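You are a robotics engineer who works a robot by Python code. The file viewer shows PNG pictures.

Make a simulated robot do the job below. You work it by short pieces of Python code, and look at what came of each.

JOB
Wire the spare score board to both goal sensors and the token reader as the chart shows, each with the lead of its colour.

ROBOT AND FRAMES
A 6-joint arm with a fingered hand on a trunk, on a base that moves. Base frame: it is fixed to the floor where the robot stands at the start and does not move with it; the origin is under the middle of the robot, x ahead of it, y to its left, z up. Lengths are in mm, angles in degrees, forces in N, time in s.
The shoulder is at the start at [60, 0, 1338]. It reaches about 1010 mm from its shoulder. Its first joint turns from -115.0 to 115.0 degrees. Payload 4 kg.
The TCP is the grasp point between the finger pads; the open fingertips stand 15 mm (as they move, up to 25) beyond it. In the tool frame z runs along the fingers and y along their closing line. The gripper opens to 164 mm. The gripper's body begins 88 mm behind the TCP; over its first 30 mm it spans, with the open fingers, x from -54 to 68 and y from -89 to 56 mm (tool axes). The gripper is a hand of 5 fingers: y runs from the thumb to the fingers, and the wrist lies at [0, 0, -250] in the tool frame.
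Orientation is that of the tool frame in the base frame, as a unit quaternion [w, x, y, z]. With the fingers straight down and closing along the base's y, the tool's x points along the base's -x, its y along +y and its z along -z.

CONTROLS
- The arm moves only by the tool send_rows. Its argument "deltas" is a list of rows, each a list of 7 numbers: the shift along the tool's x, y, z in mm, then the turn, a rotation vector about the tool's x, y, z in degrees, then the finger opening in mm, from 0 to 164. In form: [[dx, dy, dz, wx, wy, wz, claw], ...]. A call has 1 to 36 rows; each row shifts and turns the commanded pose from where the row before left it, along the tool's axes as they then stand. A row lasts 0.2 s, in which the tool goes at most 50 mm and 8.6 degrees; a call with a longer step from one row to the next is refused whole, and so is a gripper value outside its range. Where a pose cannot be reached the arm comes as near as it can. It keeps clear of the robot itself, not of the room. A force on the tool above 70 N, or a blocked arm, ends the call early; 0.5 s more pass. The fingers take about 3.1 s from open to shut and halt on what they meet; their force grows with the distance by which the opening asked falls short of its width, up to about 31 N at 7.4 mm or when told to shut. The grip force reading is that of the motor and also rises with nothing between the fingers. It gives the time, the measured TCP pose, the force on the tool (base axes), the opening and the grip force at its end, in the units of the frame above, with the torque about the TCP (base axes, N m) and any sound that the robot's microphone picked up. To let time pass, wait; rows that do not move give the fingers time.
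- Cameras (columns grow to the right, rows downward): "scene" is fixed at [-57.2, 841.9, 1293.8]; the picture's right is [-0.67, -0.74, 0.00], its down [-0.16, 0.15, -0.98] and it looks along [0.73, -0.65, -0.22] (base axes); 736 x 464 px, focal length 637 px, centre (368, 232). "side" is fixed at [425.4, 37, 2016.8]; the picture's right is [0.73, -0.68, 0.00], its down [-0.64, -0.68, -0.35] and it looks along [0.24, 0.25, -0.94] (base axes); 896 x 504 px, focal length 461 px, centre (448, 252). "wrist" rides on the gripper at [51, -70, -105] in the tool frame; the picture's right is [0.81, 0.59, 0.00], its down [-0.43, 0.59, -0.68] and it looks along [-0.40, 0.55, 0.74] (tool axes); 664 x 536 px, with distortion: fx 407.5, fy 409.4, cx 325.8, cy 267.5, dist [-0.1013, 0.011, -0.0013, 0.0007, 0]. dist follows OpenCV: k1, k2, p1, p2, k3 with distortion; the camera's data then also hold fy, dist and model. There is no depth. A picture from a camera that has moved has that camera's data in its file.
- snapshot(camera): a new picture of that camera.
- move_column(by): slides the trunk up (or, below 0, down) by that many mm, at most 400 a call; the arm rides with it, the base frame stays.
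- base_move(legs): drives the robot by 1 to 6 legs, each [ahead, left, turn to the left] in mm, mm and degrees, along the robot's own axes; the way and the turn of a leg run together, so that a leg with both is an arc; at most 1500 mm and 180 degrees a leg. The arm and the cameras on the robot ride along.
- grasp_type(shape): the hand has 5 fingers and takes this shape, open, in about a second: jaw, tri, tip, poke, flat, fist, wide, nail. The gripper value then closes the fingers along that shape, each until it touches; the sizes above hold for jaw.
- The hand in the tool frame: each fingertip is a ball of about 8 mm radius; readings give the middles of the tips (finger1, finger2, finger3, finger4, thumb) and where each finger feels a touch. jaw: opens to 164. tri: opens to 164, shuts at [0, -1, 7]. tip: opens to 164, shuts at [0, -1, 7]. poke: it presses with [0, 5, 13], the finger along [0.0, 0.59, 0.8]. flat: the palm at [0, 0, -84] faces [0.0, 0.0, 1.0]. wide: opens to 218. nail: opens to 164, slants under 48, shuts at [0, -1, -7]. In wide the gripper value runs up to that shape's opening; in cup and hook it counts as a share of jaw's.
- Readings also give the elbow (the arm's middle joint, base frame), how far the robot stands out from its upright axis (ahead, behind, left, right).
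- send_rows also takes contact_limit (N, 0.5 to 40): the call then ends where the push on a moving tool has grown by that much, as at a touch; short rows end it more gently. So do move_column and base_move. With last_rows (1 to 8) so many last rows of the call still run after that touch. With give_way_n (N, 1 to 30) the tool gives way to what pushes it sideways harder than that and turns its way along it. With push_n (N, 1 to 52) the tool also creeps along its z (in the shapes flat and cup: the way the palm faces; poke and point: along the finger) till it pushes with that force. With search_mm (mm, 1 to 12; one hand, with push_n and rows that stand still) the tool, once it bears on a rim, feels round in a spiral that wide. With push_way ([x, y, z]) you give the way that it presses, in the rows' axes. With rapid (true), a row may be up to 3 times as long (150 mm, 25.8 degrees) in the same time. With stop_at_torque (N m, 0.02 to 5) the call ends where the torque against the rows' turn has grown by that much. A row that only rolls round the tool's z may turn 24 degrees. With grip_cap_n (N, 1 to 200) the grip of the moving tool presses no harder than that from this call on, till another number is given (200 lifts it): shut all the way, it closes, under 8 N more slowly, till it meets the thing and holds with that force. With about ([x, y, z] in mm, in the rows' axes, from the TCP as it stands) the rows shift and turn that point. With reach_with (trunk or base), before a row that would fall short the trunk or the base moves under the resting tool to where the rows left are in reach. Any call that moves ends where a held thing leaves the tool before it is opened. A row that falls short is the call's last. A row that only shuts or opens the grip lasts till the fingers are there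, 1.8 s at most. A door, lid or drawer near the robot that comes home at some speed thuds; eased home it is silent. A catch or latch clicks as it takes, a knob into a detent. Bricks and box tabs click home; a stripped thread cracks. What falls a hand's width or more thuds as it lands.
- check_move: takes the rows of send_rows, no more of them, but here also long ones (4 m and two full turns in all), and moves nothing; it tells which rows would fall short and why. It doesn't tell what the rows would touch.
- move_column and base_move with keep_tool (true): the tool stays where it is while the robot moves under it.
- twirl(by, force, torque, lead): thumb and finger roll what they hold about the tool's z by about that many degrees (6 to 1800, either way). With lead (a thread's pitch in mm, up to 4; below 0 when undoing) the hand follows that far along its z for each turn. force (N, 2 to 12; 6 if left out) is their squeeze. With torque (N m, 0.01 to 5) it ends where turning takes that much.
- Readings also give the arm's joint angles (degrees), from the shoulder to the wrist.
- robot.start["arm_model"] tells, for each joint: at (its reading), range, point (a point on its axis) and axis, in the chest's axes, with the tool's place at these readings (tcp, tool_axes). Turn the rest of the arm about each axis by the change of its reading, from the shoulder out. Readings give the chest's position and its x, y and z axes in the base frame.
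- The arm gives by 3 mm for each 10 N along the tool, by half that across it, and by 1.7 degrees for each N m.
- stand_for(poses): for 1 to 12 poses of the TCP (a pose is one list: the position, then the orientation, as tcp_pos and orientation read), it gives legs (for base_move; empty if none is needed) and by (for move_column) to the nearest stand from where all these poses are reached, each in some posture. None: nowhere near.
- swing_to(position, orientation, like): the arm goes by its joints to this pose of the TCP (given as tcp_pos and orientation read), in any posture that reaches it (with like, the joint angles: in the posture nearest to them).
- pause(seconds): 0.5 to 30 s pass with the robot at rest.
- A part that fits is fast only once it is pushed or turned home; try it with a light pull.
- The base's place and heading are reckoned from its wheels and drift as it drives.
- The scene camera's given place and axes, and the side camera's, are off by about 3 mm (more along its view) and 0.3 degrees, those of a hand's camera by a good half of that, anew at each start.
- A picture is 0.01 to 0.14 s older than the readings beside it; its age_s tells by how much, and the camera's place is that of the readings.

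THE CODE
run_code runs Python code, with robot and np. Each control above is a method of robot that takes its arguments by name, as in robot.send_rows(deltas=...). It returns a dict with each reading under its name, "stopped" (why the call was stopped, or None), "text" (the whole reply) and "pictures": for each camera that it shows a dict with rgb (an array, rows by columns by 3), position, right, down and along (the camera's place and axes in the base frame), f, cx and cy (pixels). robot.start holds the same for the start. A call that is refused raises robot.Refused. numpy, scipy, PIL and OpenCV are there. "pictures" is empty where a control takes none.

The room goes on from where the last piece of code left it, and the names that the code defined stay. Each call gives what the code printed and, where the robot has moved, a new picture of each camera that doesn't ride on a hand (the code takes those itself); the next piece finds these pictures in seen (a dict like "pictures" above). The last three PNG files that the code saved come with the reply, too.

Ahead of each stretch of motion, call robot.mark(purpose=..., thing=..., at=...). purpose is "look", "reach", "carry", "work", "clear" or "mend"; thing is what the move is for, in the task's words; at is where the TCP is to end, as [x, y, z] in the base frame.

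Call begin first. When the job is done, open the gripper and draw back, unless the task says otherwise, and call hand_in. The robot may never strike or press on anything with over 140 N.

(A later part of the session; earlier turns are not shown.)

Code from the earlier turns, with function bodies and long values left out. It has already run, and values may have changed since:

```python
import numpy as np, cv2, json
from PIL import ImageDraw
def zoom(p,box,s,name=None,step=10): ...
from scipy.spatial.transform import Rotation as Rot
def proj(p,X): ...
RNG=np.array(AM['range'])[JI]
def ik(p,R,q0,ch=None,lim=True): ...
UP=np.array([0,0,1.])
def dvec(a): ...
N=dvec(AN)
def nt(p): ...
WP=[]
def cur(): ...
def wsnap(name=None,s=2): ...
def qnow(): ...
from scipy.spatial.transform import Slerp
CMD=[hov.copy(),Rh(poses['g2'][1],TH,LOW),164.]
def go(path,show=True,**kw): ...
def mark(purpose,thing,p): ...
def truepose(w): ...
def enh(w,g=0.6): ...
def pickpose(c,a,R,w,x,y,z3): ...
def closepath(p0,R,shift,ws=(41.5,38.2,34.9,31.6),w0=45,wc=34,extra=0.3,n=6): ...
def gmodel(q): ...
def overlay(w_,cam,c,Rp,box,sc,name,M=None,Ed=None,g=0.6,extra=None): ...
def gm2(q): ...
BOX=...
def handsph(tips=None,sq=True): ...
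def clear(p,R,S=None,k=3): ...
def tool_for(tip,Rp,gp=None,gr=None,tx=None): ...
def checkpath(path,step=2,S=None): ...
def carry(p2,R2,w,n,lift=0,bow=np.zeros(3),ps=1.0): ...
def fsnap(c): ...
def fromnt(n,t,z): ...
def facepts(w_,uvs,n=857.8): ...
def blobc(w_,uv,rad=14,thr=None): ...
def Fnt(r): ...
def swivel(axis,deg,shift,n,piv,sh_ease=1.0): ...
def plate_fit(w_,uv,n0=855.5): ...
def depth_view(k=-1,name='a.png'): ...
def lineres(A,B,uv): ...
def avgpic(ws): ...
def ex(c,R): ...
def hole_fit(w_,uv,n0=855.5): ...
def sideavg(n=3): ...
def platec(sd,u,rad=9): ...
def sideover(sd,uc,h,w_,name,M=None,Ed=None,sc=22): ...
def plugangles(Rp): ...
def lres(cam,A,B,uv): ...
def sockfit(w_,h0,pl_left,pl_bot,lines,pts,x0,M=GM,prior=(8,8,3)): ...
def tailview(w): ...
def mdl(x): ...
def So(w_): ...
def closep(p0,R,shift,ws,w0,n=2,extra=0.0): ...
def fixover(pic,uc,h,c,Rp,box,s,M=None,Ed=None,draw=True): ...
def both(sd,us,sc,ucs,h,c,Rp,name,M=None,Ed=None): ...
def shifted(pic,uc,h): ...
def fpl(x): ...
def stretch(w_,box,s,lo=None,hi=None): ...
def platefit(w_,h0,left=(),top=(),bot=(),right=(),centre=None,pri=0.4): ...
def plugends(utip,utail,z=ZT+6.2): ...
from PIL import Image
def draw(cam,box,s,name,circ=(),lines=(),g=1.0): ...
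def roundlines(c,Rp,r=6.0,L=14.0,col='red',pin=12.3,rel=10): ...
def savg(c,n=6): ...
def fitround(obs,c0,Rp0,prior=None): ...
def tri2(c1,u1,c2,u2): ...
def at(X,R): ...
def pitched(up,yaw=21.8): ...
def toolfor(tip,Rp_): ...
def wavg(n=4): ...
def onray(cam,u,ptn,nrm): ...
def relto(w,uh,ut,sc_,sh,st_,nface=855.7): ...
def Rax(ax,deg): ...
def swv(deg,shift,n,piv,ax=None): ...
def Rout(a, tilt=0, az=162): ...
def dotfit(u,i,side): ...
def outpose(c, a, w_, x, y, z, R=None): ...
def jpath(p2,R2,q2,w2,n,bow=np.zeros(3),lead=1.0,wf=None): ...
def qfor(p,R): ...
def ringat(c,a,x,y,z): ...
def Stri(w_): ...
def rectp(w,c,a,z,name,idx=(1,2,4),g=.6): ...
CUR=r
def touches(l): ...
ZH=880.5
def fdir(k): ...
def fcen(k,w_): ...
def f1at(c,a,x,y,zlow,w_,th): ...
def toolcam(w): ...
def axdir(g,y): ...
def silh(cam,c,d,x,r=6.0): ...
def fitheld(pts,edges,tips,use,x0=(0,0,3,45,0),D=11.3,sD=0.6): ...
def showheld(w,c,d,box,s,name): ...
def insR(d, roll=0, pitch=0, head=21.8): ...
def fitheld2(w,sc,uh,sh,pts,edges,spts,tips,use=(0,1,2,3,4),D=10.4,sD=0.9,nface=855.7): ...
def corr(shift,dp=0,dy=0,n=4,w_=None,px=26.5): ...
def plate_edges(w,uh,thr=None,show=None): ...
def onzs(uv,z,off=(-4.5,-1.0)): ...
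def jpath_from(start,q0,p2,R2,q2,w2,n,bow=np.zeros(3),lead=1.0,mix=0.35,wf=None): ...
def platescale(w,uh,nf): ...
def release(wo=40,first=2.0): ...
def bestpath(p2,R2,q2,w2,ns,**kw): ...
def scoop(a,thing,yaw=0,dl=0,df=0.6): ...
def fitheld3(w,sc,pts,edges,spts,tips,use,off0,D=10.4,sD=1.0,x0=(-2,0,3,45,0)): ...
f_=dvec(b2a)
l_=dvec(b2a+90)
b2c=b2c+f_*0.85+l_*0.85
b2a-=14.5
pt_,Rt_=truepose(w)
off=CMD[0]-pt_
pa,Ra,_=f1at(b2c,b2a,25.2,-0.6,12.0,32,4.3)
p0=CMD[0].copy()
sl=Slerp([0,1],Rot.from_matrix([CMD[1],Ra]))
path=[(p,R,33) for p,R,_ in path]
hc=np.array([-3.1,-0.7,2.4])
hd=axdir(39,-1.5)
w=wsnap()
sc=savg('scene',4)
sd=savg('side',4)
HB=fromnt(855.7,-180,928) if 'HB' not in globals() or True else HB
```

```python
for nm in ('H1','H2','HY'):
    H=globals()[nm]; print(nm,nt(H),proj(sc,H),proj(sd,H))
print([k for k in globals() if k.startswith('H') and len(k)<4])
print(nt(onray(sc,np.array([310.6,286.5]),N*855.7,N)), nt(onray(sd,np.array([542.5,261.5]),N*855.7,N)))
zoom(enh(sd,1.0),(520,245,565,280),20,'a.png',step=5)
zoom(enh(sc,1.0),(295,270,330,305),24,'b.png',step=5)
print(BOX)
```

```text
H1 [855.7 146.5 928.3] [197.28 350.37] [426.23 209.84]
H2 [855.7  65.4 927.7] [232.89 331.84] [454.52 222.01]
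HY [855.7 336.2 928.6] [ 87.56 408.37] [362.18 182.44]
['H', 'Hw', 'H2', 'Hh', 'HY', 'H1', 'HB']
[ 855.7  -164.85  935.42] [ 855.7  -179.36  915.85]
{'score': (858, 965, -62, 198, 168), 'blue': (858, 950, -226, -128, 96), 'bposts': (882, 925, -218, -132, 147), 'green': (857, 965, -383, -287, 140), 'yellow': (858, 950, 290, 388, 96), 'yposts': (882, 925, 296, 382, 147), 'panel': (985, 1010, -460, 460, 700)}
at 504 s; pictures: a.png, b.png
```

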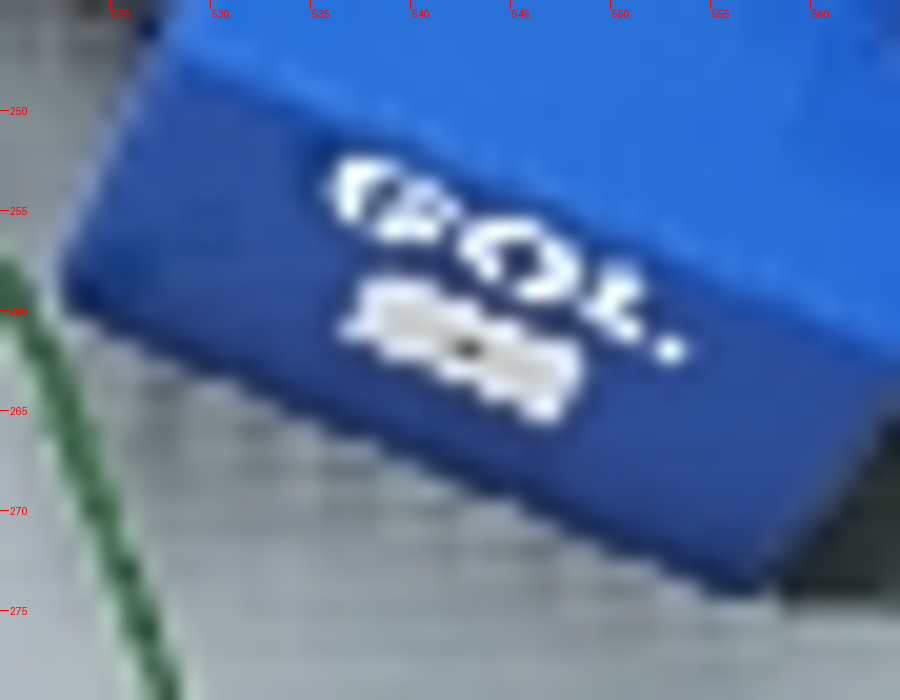

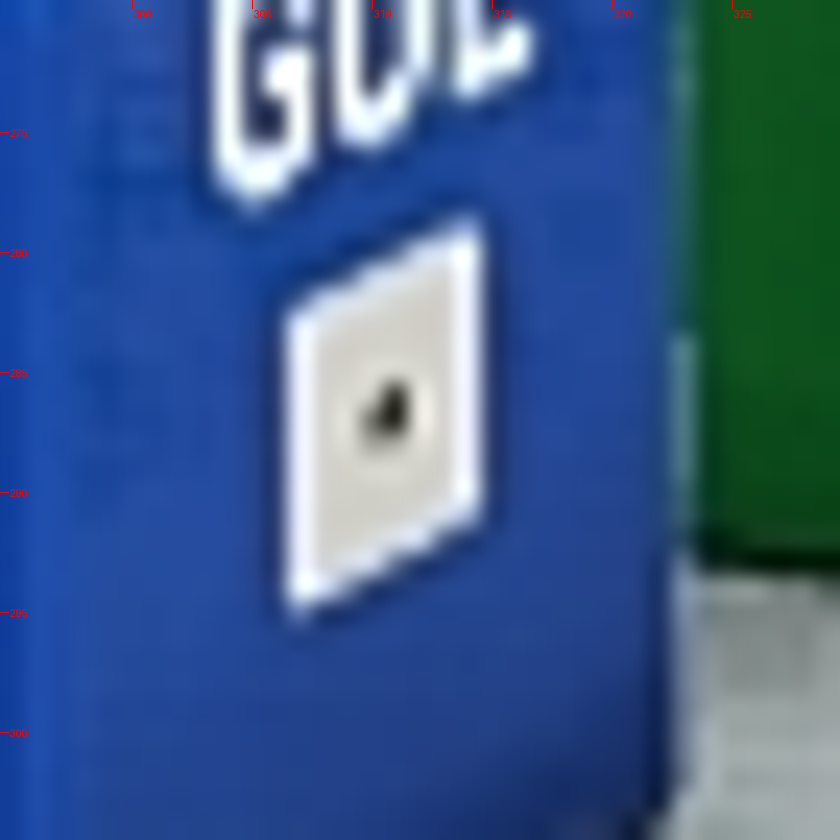

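```python
HB=fromnt(855.7,-179.7,928)
CMD[0]=(truepose(w)[0]+cur()[0])/2
ch=np.array(CUR['chest position'])
for roll in (0,):
    R2=insR(hd,roll); p2=HB-N*14-R2@(hc+hd*26.5)
    for g in ([-7,65,95,-20,-35,130],[-7,65,95,20,35,-60],[-7,65,95,160,35,-50]):
        q2,e=ik(p2,R2,np.array(g,float),ch); print(roll,nt(p2),q2.round(0),round(e,2))
print(RNG, qnow())
S=handsph(np.array(CUR['fingertips']))
print(clear(p2,R2,S,5)); print(clear(p2+N*26,R2,S,5))
```

```text
0 [ 815.01 -181.44  931.58] [ -7.  64.  98. -21. -33. 119.] 0.0
0 [ 815.01 -181.44  931.58] [ -7.  64.  98. 159.  33. -61.] 0.0
0 [ 815.01 -181.44  931.58] [ -7.  64.  98. 159.  33. -61.] 0.0
[[-112.  112.]
 [ -18.  155.]
 [   2.  147.]
 [-164.  164.]
 [ -81.   81.]
 [-172.  172.]] [-35.4  46.3 123.4  23.8  10.9  -3.2]
[(19.9, 'dj0', 'blue'), (26.2, 'dj2', 'table'), (26.5, 'dj3', 'table'), (26.5, 'tip0', 'blue'), (30.3, 'tip4', 'blue')]
[(-6.1, 'dj0', 'blue'), (0.5, 'tip0', 'blue'), (4.3, 'tip4', 'blue'), (5.9, 'dj4', 'blue'), (6.4, 'tip1', 'blue')]
at 504 s; pictures: none, as the robot has not moved
```

```python
q2,e=ik(p2,R2,np.array([-7,65,95,-20,-35,130.]),ch)
path=bestpath(p2,R2,q2,0.5,(22,23,24,25,26,27),bow=UP*62-N*5,lead=0.9)
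checkpath(path,2,S)
for i in range(0,len(path),2):
    p_,R_,_=path[i]; d=R_@hd
    print(i,'plug',nt(p_+R_@hc).round(0),'head',round(np.degrees(np.arctan2(d[1],d[0]))),'pitch',round(np.degrees(np.arcsin(d[2]))))
p_,R_=cur(); d=R_@hd; print(np.degrees(np.arctan2(d[1],d[0])))
```

```text
n 22 mix 0.45
max step 22.1 6.7
0 [525.  52. 924.] [-35.  44. 124.  23.  10.  -1.] 0.0 [(33.1, 'tip3', 'table'), (33.6, 'tip2', 'table')]
2 [543.  36. 945.] [-33.  41. 126.  20.   7.   7.] 0.0 [(52.8, 'tip3', 'table'), (54.6, 'tip2', 'table')]
4 [567.  16. 961.] [-30.  39. 127.  17.   3.  17.] 0.0 [(68.3, 'tip3', 'table'), (70.4, 'tip4', 'table')]
6 [596.  -8. 973.] [-28.  38. 127.   8.  -1.  33.] 0.0 [(79.2, 'tip3', 'table'), (81.8, 'tip4', 'table')]
8 [628. -35. 981.] [-24.  38. 126.   6.  -6.  44.] 0.0 [(85.2, 'tip3', 'table'), (85.7, 'dj3', 'table')]
10 [662. -62. 983.] [-21.  40. 124.   1. -11.  58.] 0.0 [(84.5, 'dj3', 'table'), (86.5, 'tip3', 'table')]
12 [696. -89. 981.] [-18.  43. 120.  -4. -16.  72.] 0.0 [(79.2, 'dj3', 'table'), (83.5, 'tip3', 'table')]
14 [ 730. -116.  975.] [-14.  47. 116.  -9. -21.  85.] 0.0 [(70.7, 'dj3', 'table'), (76.7, 'tip3', 'table')]
16 [ 760. -140.  966.] [-12.  52. 111. -13. -26.  98.] 0.0 [(59.9, 'dj3', 'table'), (67.0, 'tip3', 'table')]
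18 [ 787. -160.  953.] [ -9.  57. 105. -17. -29. 108.] 0.0 [(46.5, 'dj0', 'blue'), (47.4, 'dj3', 'table')]
20 [ 807. -176.  939.] [ -8.  62. 100. -20. -32. 116.] 0.0 [(27.0, 'dj0', 'blue'), (33.7, 'dj3', 'table')]
21 [ 815. -181.  932.] [ -7.  64.  98. -21. -33. 119.] 0.0 [(19.9, 'dj0', 'blue'), (26.2, 'dj2', 'table')]
every row is in reach
fingertips at the last pose, as now bent (base frame): [[831.0, 138.0, 940.0], [829.0, 128.0, 935.0], [823.0, 125.0, 924.0], [816.0, 144.0, 924.0], [823.0, 147.0, 935.0]]
0 plug [524.  49. 922.] head 121 pitch -47
2 plug [542.  33. 942.] head 110 pitch -48
4 plug [565.  13. 958.] head 96 pitch -46
6 plug [594. -10. 970.] head 81 pitch -43
8 plug [626. -36. 977.] head 67 pitch -38
10 plug [660. -63. 980.] head 56 pitch -31
12 plug [695. -90. 978.] head 46 pitch -23
14 plug [ 729. -116.  972.] head 38 pitch -16
16 plug [ 760. -139.  962.] head 32 pitch -10
18 plug [ 786. -159.  950.] head 27 pitch -5
20 plug [ 807. -174.  935.] head 23 pitch -1
125.46997524962147
at 504 s; pictures: scene, side
```

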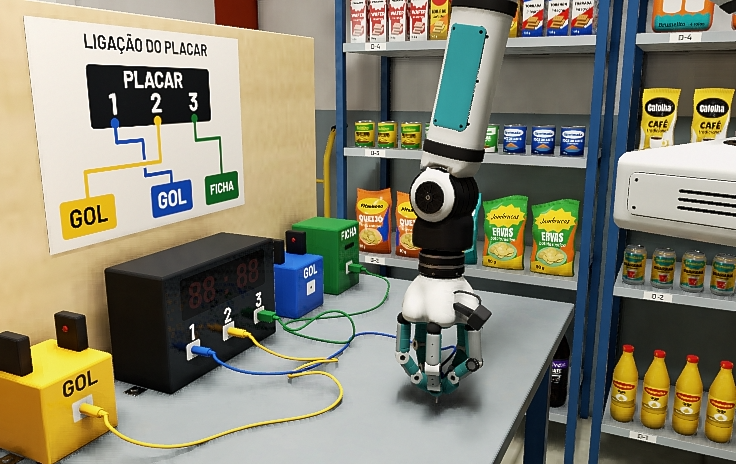

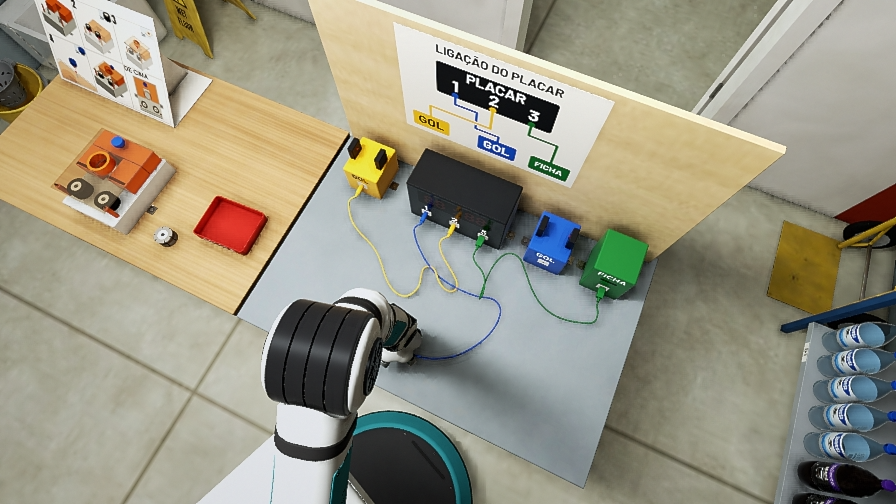

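```python
mark('carry','blue lead, second plug, to the blue goal sensor',p2)
r=go(path,grip_cap_n=22)
Fnt(r)
w=wsnap(); w=wavg(4); sc=savg('scene',6)
zoom(enh(w),(150,130,500,420),3,'a.png',step=20)
zoom(enh(sc),(290,255,380,320),11,'b.png',step=5)
print(proj(w,HB))
```

```text
t 509.2 tcp [823.6, 135.0, 932.8] nt [ 814.84 -180.51  932.8 ] F [0.7, 0.4, -0.9] M [0.01, 0.0, 0.04] w 21.3 gf 15.1 stop None
  q [-7.0, 62.9, 0.0, 98.9, -20.7, -33.6, 118.2] chest [93.1, 1.4, 1338.1]
  err [-0.51  0.79  1.22] [-0.28  0.03  0.11] tips [[9.4, -4.4, 2.1], [5.1, 6.9, 2.3], [-6.3, 11.6, 2.8], [-13.7, -7.9, 3.5], [-0.6, -10.9, 2.4]]
  >> touch: [[6.0, -1.9, 5.8], [3.0, 4.2, 2.8], [-4.1, 7.2, 1.6], [-9.8, -4.6, 1.9], [-1.1, -5.7, 3.9]]
  >> joints allow a turn about the tool's z of: [50.0, -290.0]
F nt [ 0.8   0.11 -0.9 ] M nt [ 0.01 -0.    0.04]
wrist pic 151
[360.72 142.25]
at 509 s; pictures: scene, side, a.png, b.png
```

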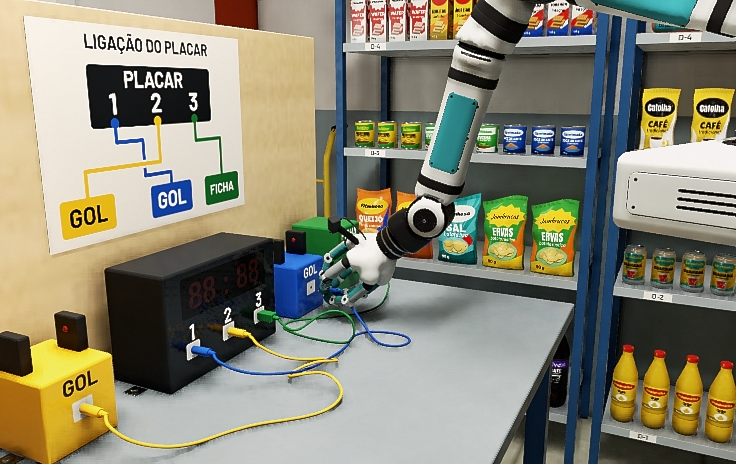

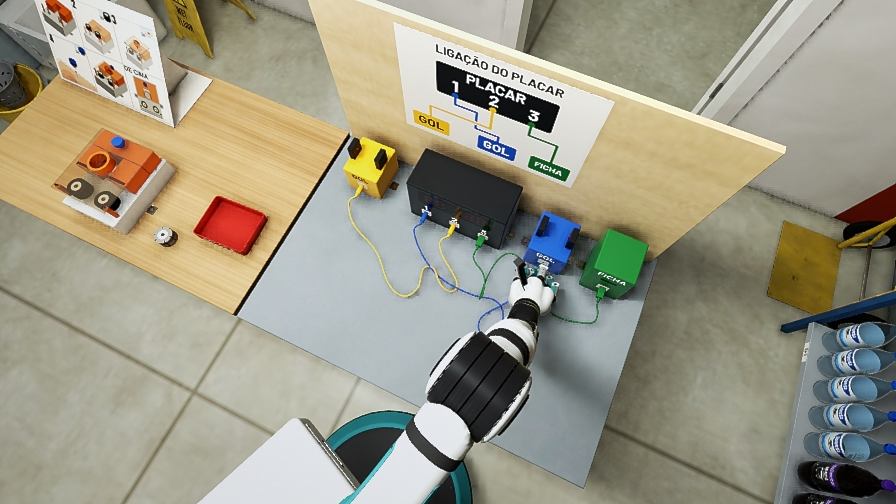

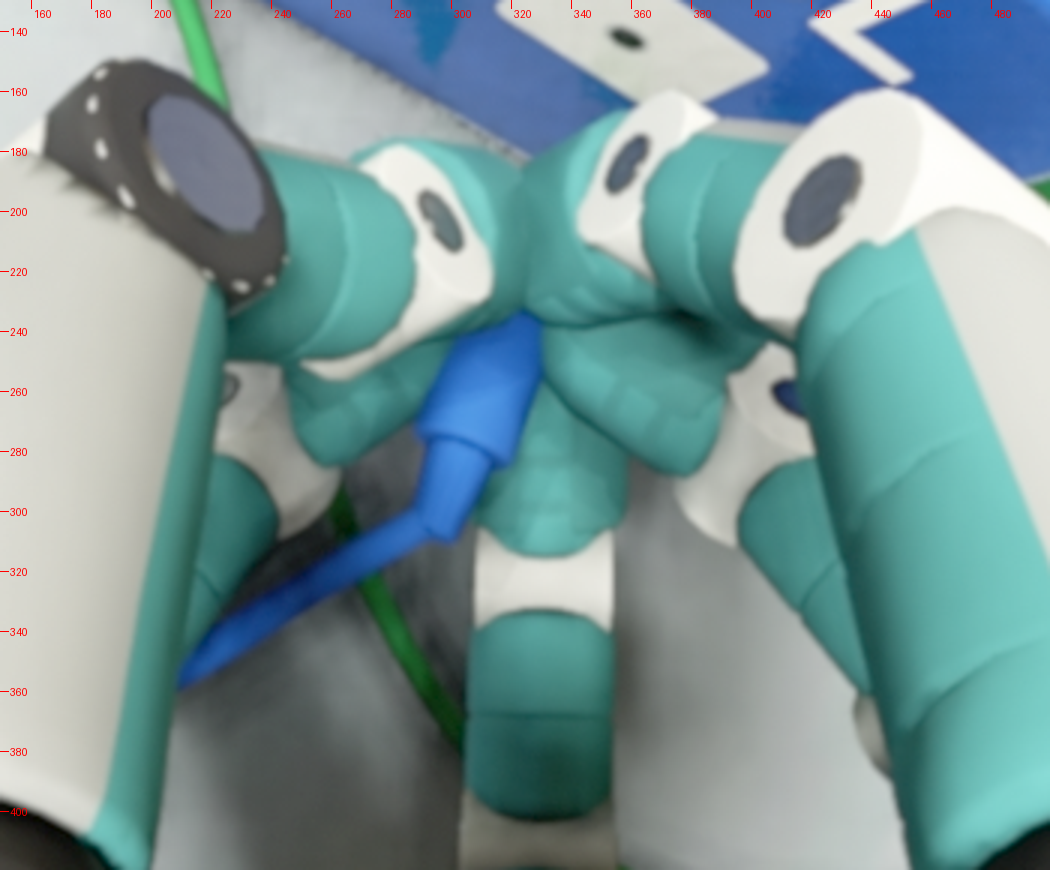

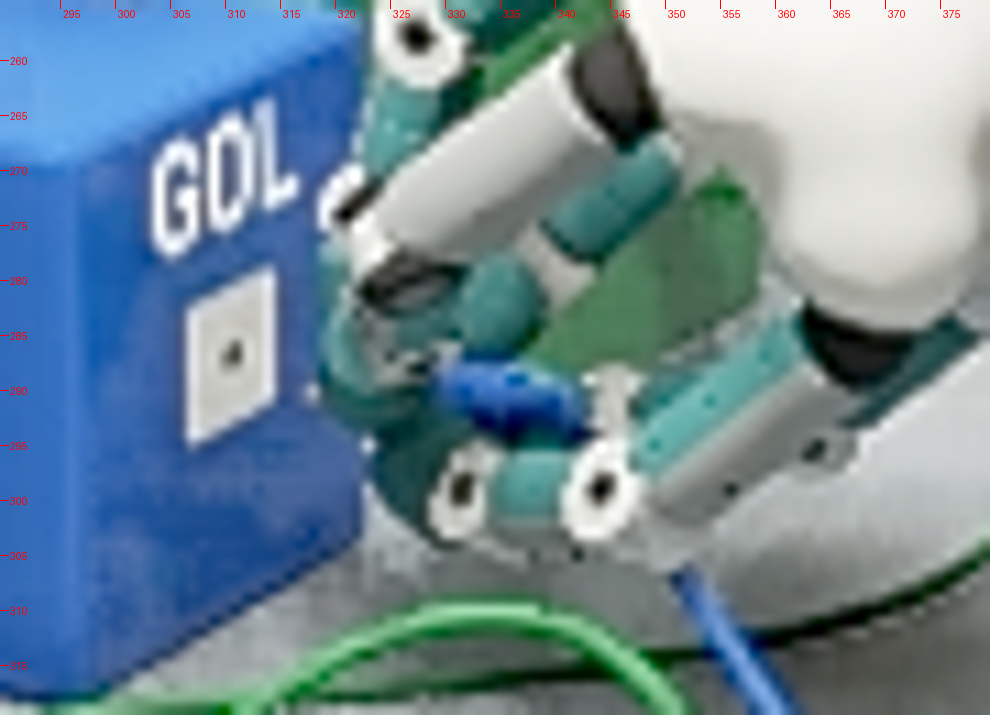

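```python
print(WP[150]['tips'],'\n',WP[151]['tips'])
zoom(enh(WP[150]),(260,210,360,330),8,'a.png',step=10)
zoom(enh(w),(260,210,360,330),8,'b.png',step=10)
sc=savg('scene',10)
zoom(enh(sc,0.8),(305,275,355,305),20,'c.png',step=5)
print(CUR['text'])
```

```text
[[  9.6  -4.2   1.2]
 [  5.6   7.1  -0.2]
 [ -5.6  12.3   2.2]
 [-13.5  -6.6   1.9]
 [  0.8 -12.4   0.6]] 
 [[  9.4  -4.4   2.1]
 [  5.1   6.9   2.3]
 [ -6.3  11.6   2.8]
 [-13.7  -7.9   3.5]
 [ -0.6 -10.9   2.4]]
clock: 509.2
tcp_pos: [823.6, 135.0, 932.8]
orientation: [-0.153, 0.903, 0.013, 0.401]
ft_force: [0.7, 0.4, -0.9]
torque: [0.01, 0.0, 0.04]
width: 21.3
finger_force: 15.1
shape: jaw
fingertips: [[9.4, -4.4, 2.1], [5.1, 6.9, 2.3], [-6.3, 11.6, 2.8], [-13.7, -7.9, 3.5], [-0.6, -10.9, 2.4]]
touch: [[6.0, -1.9, 5.8], [3.0, 4.2, 2.8], [-4.1, 7.2, 1.6], [-9.8, -4.6, 1.9], [-1.1, -5.7, 3.9]]
joint angles: [-7.0, 62.9, 0.0, 98.9, -20.7, -33.6, 118.2]
elbow: [479.2, 39.3, 1463.5]
joints allow a turn about the tool's z of: [50.0, -290.0]
trunk travel left (down, up): [-866.0, 124.0]
robot x, y, heading: [90.4, 4.5, -0.0]
stands out: [757.0, 317.0, 308.0, 308.0]
chest position: [93.1, 1.4, 1338.1]
chest axes: [[1.0, 0.0018, -0.002], [-0.0018, 1.0, -0.0012], [0.002, 0.0012, 1.0]]
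at 509 s; pictures: a.png, b.png, c.png
```

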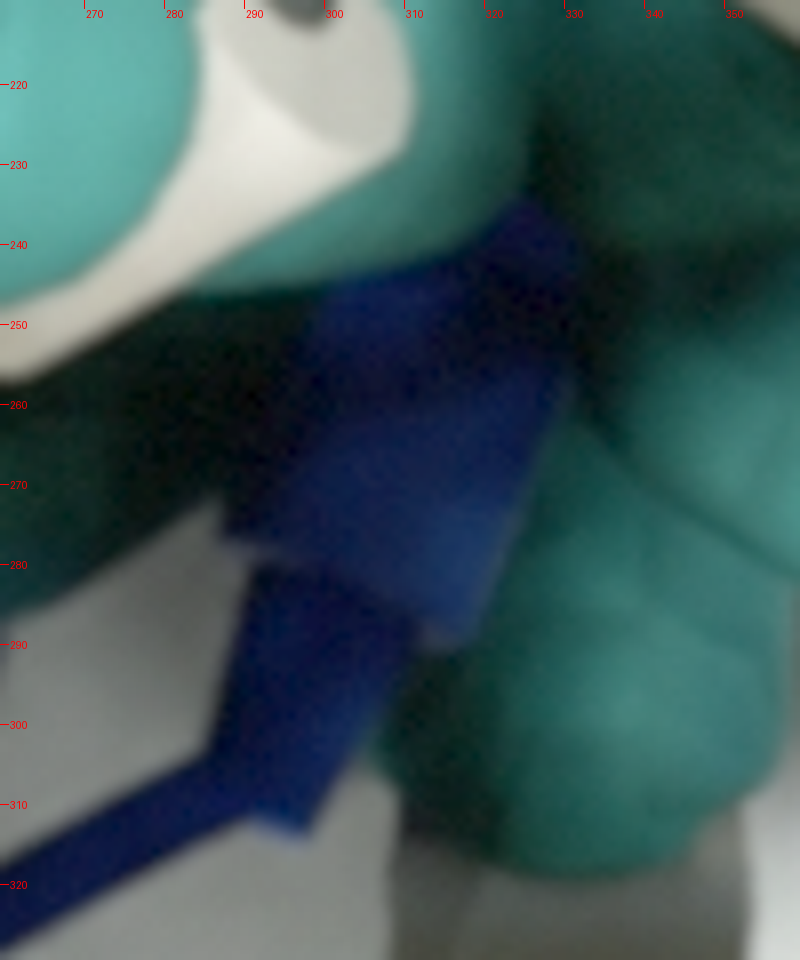

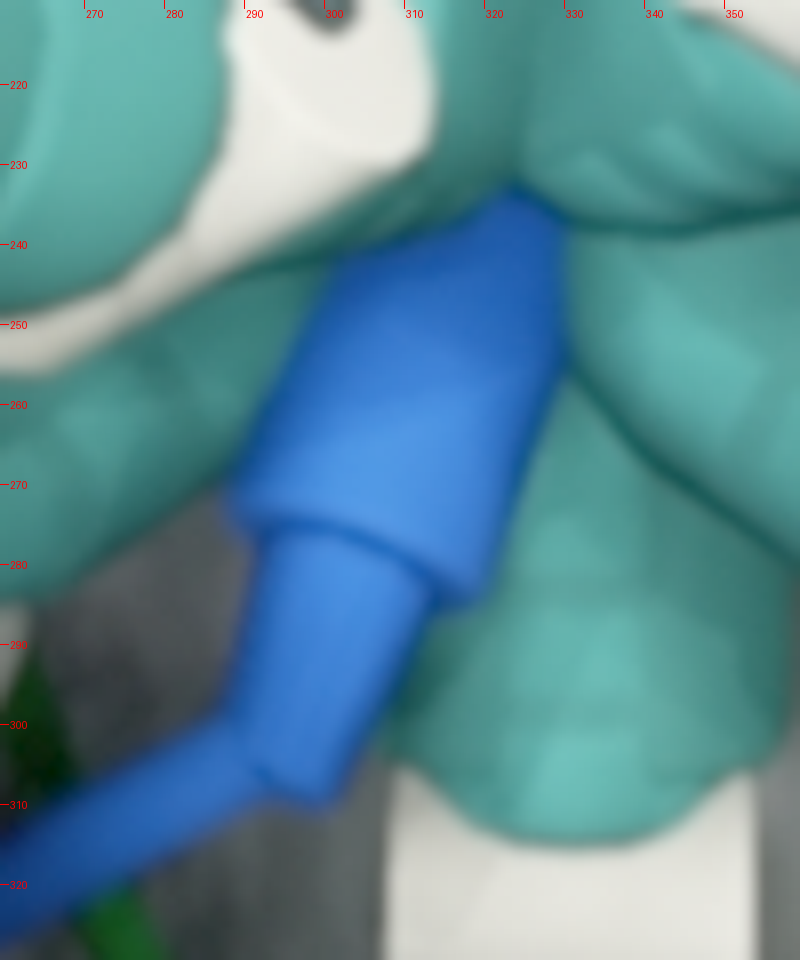

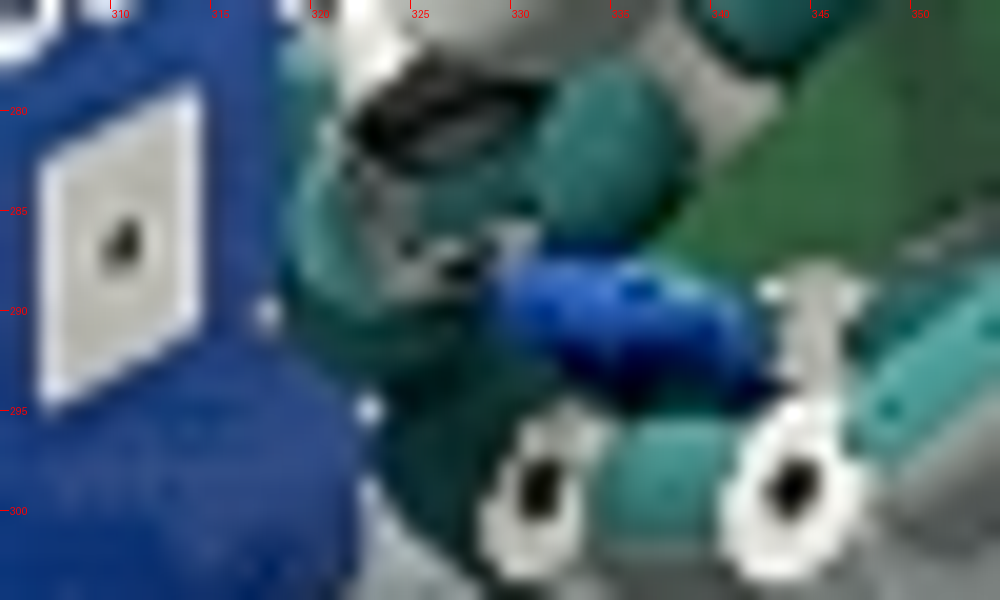

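```python
def darkc(p,u0,rad=9):
    g=p['rgb'].astype(float).mean(2); x0,y0=int(round(u0[0])),int(round(u0[1]))
    sub=g[y0-rad:y0+rad+1,x0-rad:x0+rad+1]; bg=np.percentile(sub,75); wt=np.clip(bg-15-sub,0,None)
    Y,X=np.mgrid[y0-rad:y0+rad+1,x0-rad:x0+rad+1]; return np.array([(wt*X).sum(),(wt*Y).sum()])/wt.sum()
uh=darkc(w,(358.5,142.3)); print(uh)
for nf in (854.5,855.7,857): print(nf,platescale(w,uh,nf))
zoom(enh(w,1.0),(305,100,425,190),8,'a.png',step=10)
sh=(310.55,286.7)
TC=toolcam(w)
edges=[(292.3,262),(297.2,251),(321.5,274),(326,262)]
c,d,Hw,tipw,dw=fitheld2(w,sc,uh,sh,[(-14,(303.6,279),1),(-24,(293.7,305),1.5)],edges,[(-14,(335.3,290.7),.8),(-24,(341,292),1.0),(26,(317.7,290),.6)],CUR['fingertips'],nface=855.7,D=10.6)
showheld(w,c,d,(270,150,390,330),6,'b.png')
```

```text
[358.47 142.54]
854.5 (array([ 854.5 , -178.56,  928.93]), 'left', 14.15, 'bottom', 11.45, 'top', 12.65, 'right', 13.85)
855.7 (array([ 855.7 , -179.29,  926.98]), 'left', 14.35, 'bottom', 11.6, 'top', 12.85, 'right', 14.05)
857 (array([ 857.  , -180.08,  924.87]), 'left', 14.6, 'bottom', 11.8, 'top', 13.05, 'right', 14.25)
c [-3.65 -0.08  4.79] gamma,yaw [35.81 -1.24] sd [0.31 0.36 0.47 2.13 1.66] 
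res [-0.3 -0.6 -0.4  0.8  2.1  2.8 -2.7 -2.5  0.8  0.2 -0.3 -0.7 -0.8 -1.5  2.4  0.9  0.3  1.3  0.8]
tips along plug [5.9, 1.4, -5.4, -5.0, 1.9]
hole [ 855.7  -179.29  926.98] offs [-4.16 -2.01] tip-hole [-14.14   0.41  -2.47] pitch -3.3 yaw 0.0
at 509 s; pictures: a.png, b.png
```

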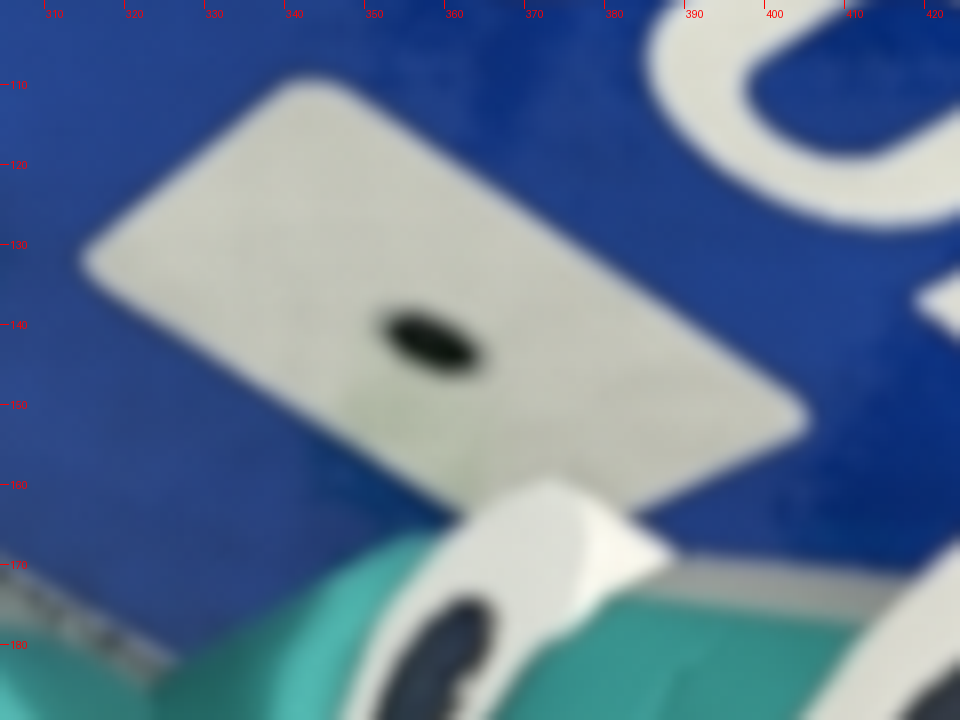

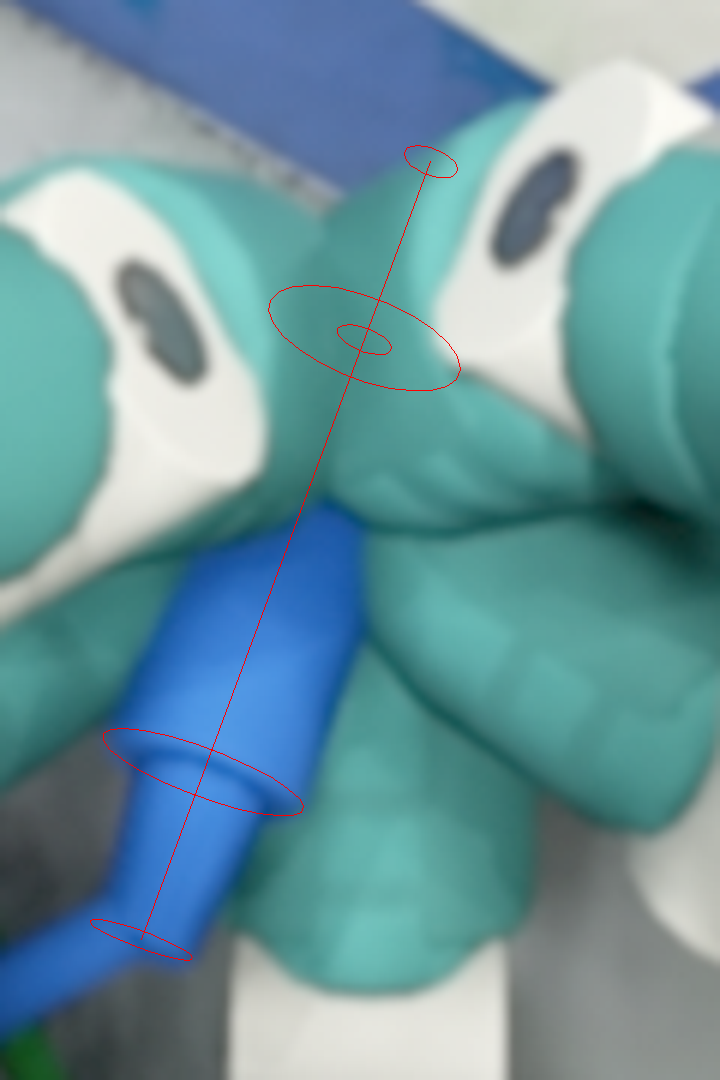

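```python
def blueedge(w,p0,p1):
    s=np.linspace(0,1,200); uv=(np.array(p0)[None]*(1-s[:,None])+np.array(p1)[None]*s[:,None]).astype(np.float32)
    v=np.stack([cv2.remap(w['rgb'][...,k].astype(np.float32),uv[:,0][None],uv[:,1][None],cv2.INTER_LINEAR)[0] for k in range(3)],1)
    b=v[:,2]-v[:,1]; a0=b[:25].mean(); a1=b[-25:].mean(); i=np.argmax((b-a1)/(a0-a1)<0.5); return tuple(uv[i].round(1))
edges=[blueedge(w,(299,265),(286,259)),blueedge(w,(304,254),(291,248)),blueedge(w,(315,272),(328,277)),blueedge(w,(320,261),(332,266))]
print(edges)
sc=savg('scene',16)
pt_,Rt_=truepose(w)
offs=np.array(sh)-proj(sc,Hw)
im=zoom(enh(sc,0.8),(305,278,350,302),24,None,step=5); dr=ImageDraw.Draw(im)
for px in (-24,-14,14,26.5):
    u=proj(sc,pt_+Rt_@(c+d*px))+offs; X=(u[0]-305+.5)*24; Y=(u[1]-278+.5)*24; dr.ellipse([X-5,Y-5,X+5,Y+5],outline=(255,0,0))
for k in (0,7,14,21):
    u=proj(sc,Hw-N*k)+offs; X=(u[0]-305+.5)*24; Y=(u[1]-278+.5)*24; dr.ellipse([X-5,Y-5,X+5,Y+5],outline=(255,255,0))
im.save('a.png')
print(sc['rgb'][286:294,314:323].mean(2).round(0))
c,d,Hw,tipw,dw=fitheld2(w,sc,uh,sh,[(-14,(303.6,279),1),(-24,(293.7,305),1.5)],edges,[(-14,(335.3,290.7),.8),(-24,(341,292),1.0)],CUR['fingertips'],nface=855.5,D=10.6)
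c,d,Hw,tipw,dw=fitheld2(w,sc,uh,sh,[(-14,(303.6,279),1),(-24,(293.7,305),1.5)],edges,[(-14,(335.3,290.7),.8),(-24,(341,292),1.0),(26,(317.7,290),.4)],CUR['fingertips'],nface=855.5,D=10.6)
```

```text
[(np.float32(292.3), np.float32(261.9)), (np.float32(297.5), np.float32(251.0)), (np.float32(322.8), np.float32(275.0)), (np.float32(326.3), np.float32(263.6))]
[[202.  58.  59.  60.  54.  76.  92.  65.  50.]
 [208.  59.  63.  67.  55.  61.  95.  77.  49.]
 [207.  59.  56.  63.  59.  32.  98.  77.  61.]
 [206.  58.  53.  57.  62.  21.  46.  73.  70.]
 [214.  59.  52.  76. 149.  34.  32.  33.  50.]
 [133.  46.  50.  67.  89.  42.  36.  33.  29.]
 [ 50.  57.  58.  52.  51.  49.  38.  35.  33.]
 [ 58.  59.  57.  58.  57.  65.  59.  38.  32.]]
c [-2.9  -0.35  4.5 ] gamma,yaw [44.04 -3.9 ] sd [0.36 0.39 0.46 3.38 2.07] 
res [ 0.2 -0.7 -0.3  0.7  1.2  2.3 -1.3 -2.2  0.8  1.  -0.2  0.6  0.4  0.3 -0.   1.6  0. ]
tips along plug [7.3, 1.5, -6.7, -5.5, 2.9]
hole [ 855.5  -179.17  927.3 ] offs [-4.21 -1.88] tip-hole [-13.73   1.41   1.83] pitch 5.0 yaw 2.5
c [-3.56  0.1   4.54] gamma,yaw [33.52  0.22] sd [0.29 0.35 0.47 1.63 1.4 ] 
res [ 0.1 -0.4 -0.3  0.8  1.5  2.5 -1.5 -2.2  0.8 -0.1 -0.4 -1.1 -0.5 -1.1  2.4  0.6  0.4  1.6  1. ]
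tips along plug [5.5, 1.6, -4.8, -4.9, 1.6]
hole [ 855.5  -179.17  927.3 ] offs [-4.21 -1.88] tip-hole [-14.21  -0.56  -3.7 ] pitch -5.7 yaw -1.4
at 509 s; pictures: a.png
```

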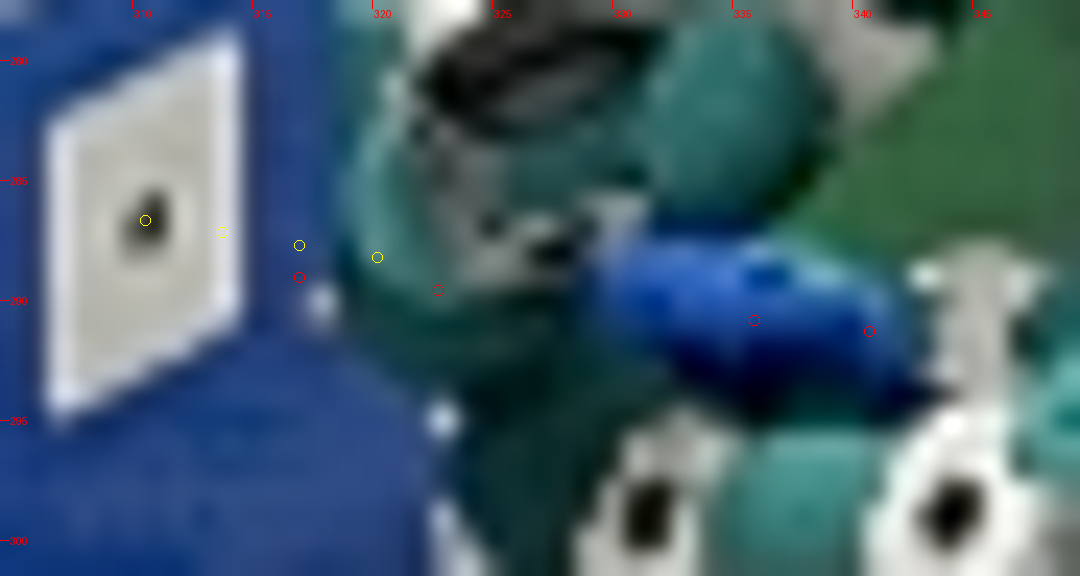

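```python
for i in range(134,152):
    print(i,nt(WP[i]['tcp']).round(1),WP[i]['tips'].round(1).tolist())
zoom(enh(w,0.8),(310,150,380,200),14,'a.png',step=5)
```

```text
134 [559.3  70.8 897.5] [[22.9, -6.9, 6.8], [14.1, 19.1, 6.2], [-13.9, 19.8, 7.2], [-23.0, -8.2, 6.3], [0.3, -24.0, 5.9]]
135 [556.9  71.4 911.6] [[10.4, -5.0, 1.8], [5.0, 7.4, -0.9], [-5.8, 10.9, 1.8], [-14.7, -7.1, 2.6], [-0.1, -11.7, 0.7]]
136 [814.5 145.3 933.1] [[10.1, -2.8, 0.5], [5.0, 7.4, -0.9], [-5.8, 10.9, 1.8], [-13.0, -7.2, 2.1], [0.2, -11.4, -0.2]]
137 [827.1 144.  933.3] [[10.1, -2.8, 0.5], [5.1, 7.8, -1.2], [-5.8, 10.9, 1.8], [-13.0, -7.2, 2.1], [0.2, -11.4, -0.2]]
138 [830.9 144.3 933.5] [[10.1, -2.8, 0.5], [5.1, 7.8, -1.2], [-7.2, 11.2, 1.5], [-13.0, -7.2, 2.1], [0.5, -11.1, 1.0]]
139 [835.9 144.8 933.8] [[9.7, -2.5, 1.9], [5.1, 7.8, -1.2], [-7.2, 12.2, 2.0], [-13.0, -7.2, 2.1], [0.5, -11.1, 1.0]]
140 [835.8 144.7 932.5] [[8.6, -4.3, 1.8], [5.1, 7.8, -1.2], [-5.2, 11.0, 0.9], [-12.8, -5.9, 0.5], [0.0, -11.8, 0.0]]
141 [844.1 144.5 935.9] [[8.0, -3.2, 0.1], [4.2, 7.3, -1.6], [-5.2, 11.0, 0.9], [-12.5, -6.0, 1.9], [0.0, -11.8, 0.0]]
142 [841.9 145.2 934.8] [[8.0, -3.2, 0.1], [5.2, 7.4, -0.5], [-5.2, 11.0, 0.9], [-12.5, -6.0, 1.9], [0.0, -11.8, 0.0]]
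143 [793.4 144.4 970.6] [[26.2, -7.8, 6.1], [15.4, 21.6, 5.7], [-15.7, 22.2, 5.6], [-28.3, -8.9, 7.5], [0.2, -27.6, 6.8]]
144 [523.   55.4 911.2] [[23.4, -8.6, 6.0], [13.9, 20.6, 6.5], [-14.6, 19.2, 7.6], [-23.2, -7.4, 6.9], [0.3, -24.1, 6.9]]
145 [521.6  53.5 897.8] [[23.1, -6.7, 6.4], [13.9, 20.6, 6.5], [-14.6, 19.2, 7.6], [-23.2, -7.4, 6.9], [0.3, -24.1, 6.9]]
146 [520.4  55.3 901. ] [[15.8, -6.2, 5.9], [5.4, 9.4, 1.8], [-7.9, 13.8, 5.0], [-17.5, -6.7, 6.6], [0.0, -9.8, 3.3]]
147 [520.3  56.1 908. ] [[22.7, -8.5, 5.5], [14.1, 18.2, 7.6], [-14.8, 20.2, 6.8], [-24.4, -7.1, 5.8], [-0.2, -25.5, 7.3]]
148 [519.6  55.9 898. ] [[22.4, -6.4, 6.9], [14.1, 18.2, 7.6], [-15.1, 20.8, 6.0], [-24.4, -7.1, 5.8], [-0.2, -25.5, 7.3]]
149 [518.9  57.3 912.1] [[9.6, -4.2, 1.2], [5.6, 7.1, -0.2], [-5.6, 12.3, 2.2], [-13.5, -6.6, 1.9], [0.8, -12.4, 0.6]]
150 [518.9  57.3 912.1] [[9.6, -4.2, 1.2], [5.6, 7.1, -0.2], [-5.6, 12.3, 2.2], [-13.5, -6.6, 1.9], [0.8, -12.4, 0.6]]
151 [ 814.8 -180.5  932.8] [[9.4, -4.4, 2.1], [5.1, 6.9, 2.3], [-6.3, 11.6, 2.8], [-13.7, -7.9, 3.5], [-0.6, -10.9, 2.4]]
at 509 s; pictures: a.png
```

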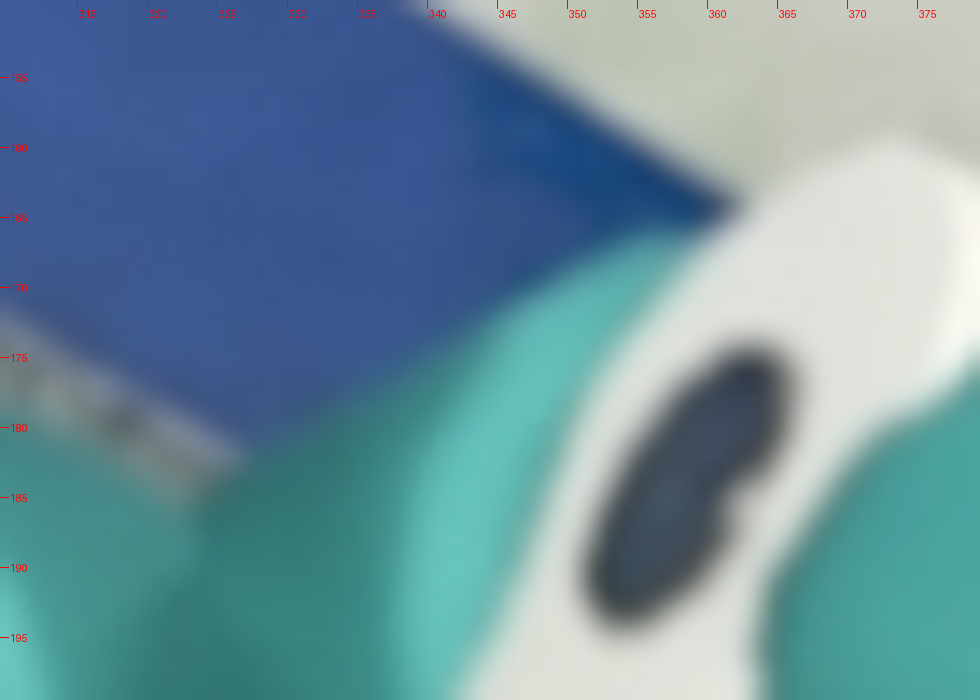

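```python
ims=[zoom(enh(x,0.7),(270,140,390,330),4,None,step=10) for x in (WP[136],WP[137],w)]
o=Image.new('RGB',(sum(i.width for i in ims),ims[0].height)); x=0
for i in ims: o.paste(i,(x,0)); x+=i.width
o.save('a.png')
```

```text
at 509 s; pictures: a.png
```

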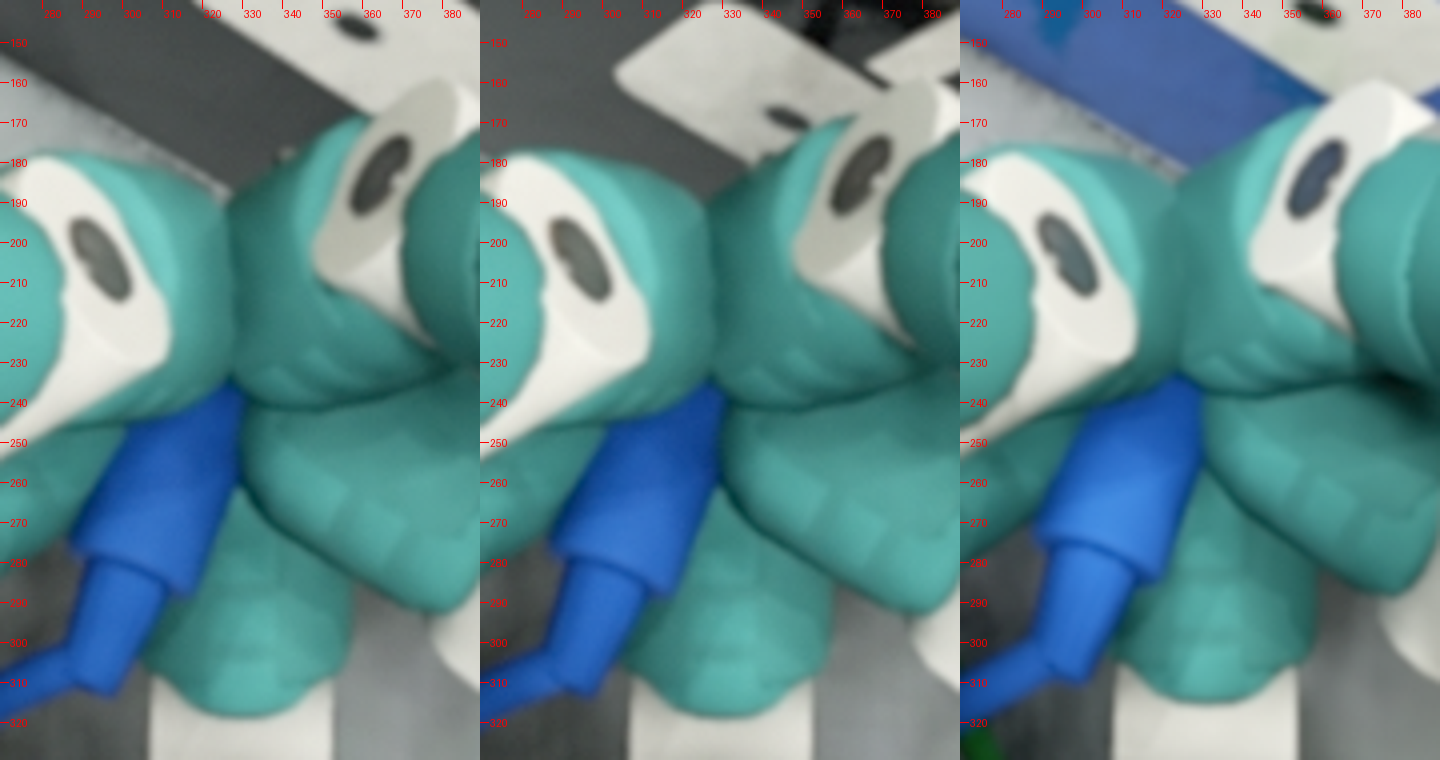

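```python
w16=wavg(10)
def chan(p,box,s,k=2,lo=None,hi=None):
    a=p['rgb'][...,k].astype(float); sub=a[box[1]:box[3],box[0]:box[2]]
    lo=np.percentile(sub,20) if lo is None else lo; hi=np.percentile(sub,99) if hi is None else hi
    g=np.clip((a-lo)/(hi-lo),0,1); return zoom((np.dstack([g]*3)*255).astype(np.uint8),box,s,None,step=5)
ims=[chan(x,(280,262,326,316),14) for x in (WP[137],w16)]
o=Image.new('RGB',(sum(i.width for i in ims),ims[0].height)); x=0
for i in ims: o.paste(i,(x,0)); x+=i.width
o.save('a.png')
print(fdir(0))
```

```text
[ 0.95 -0.31  0.  ]
at 509 s; pictures: a.png
```

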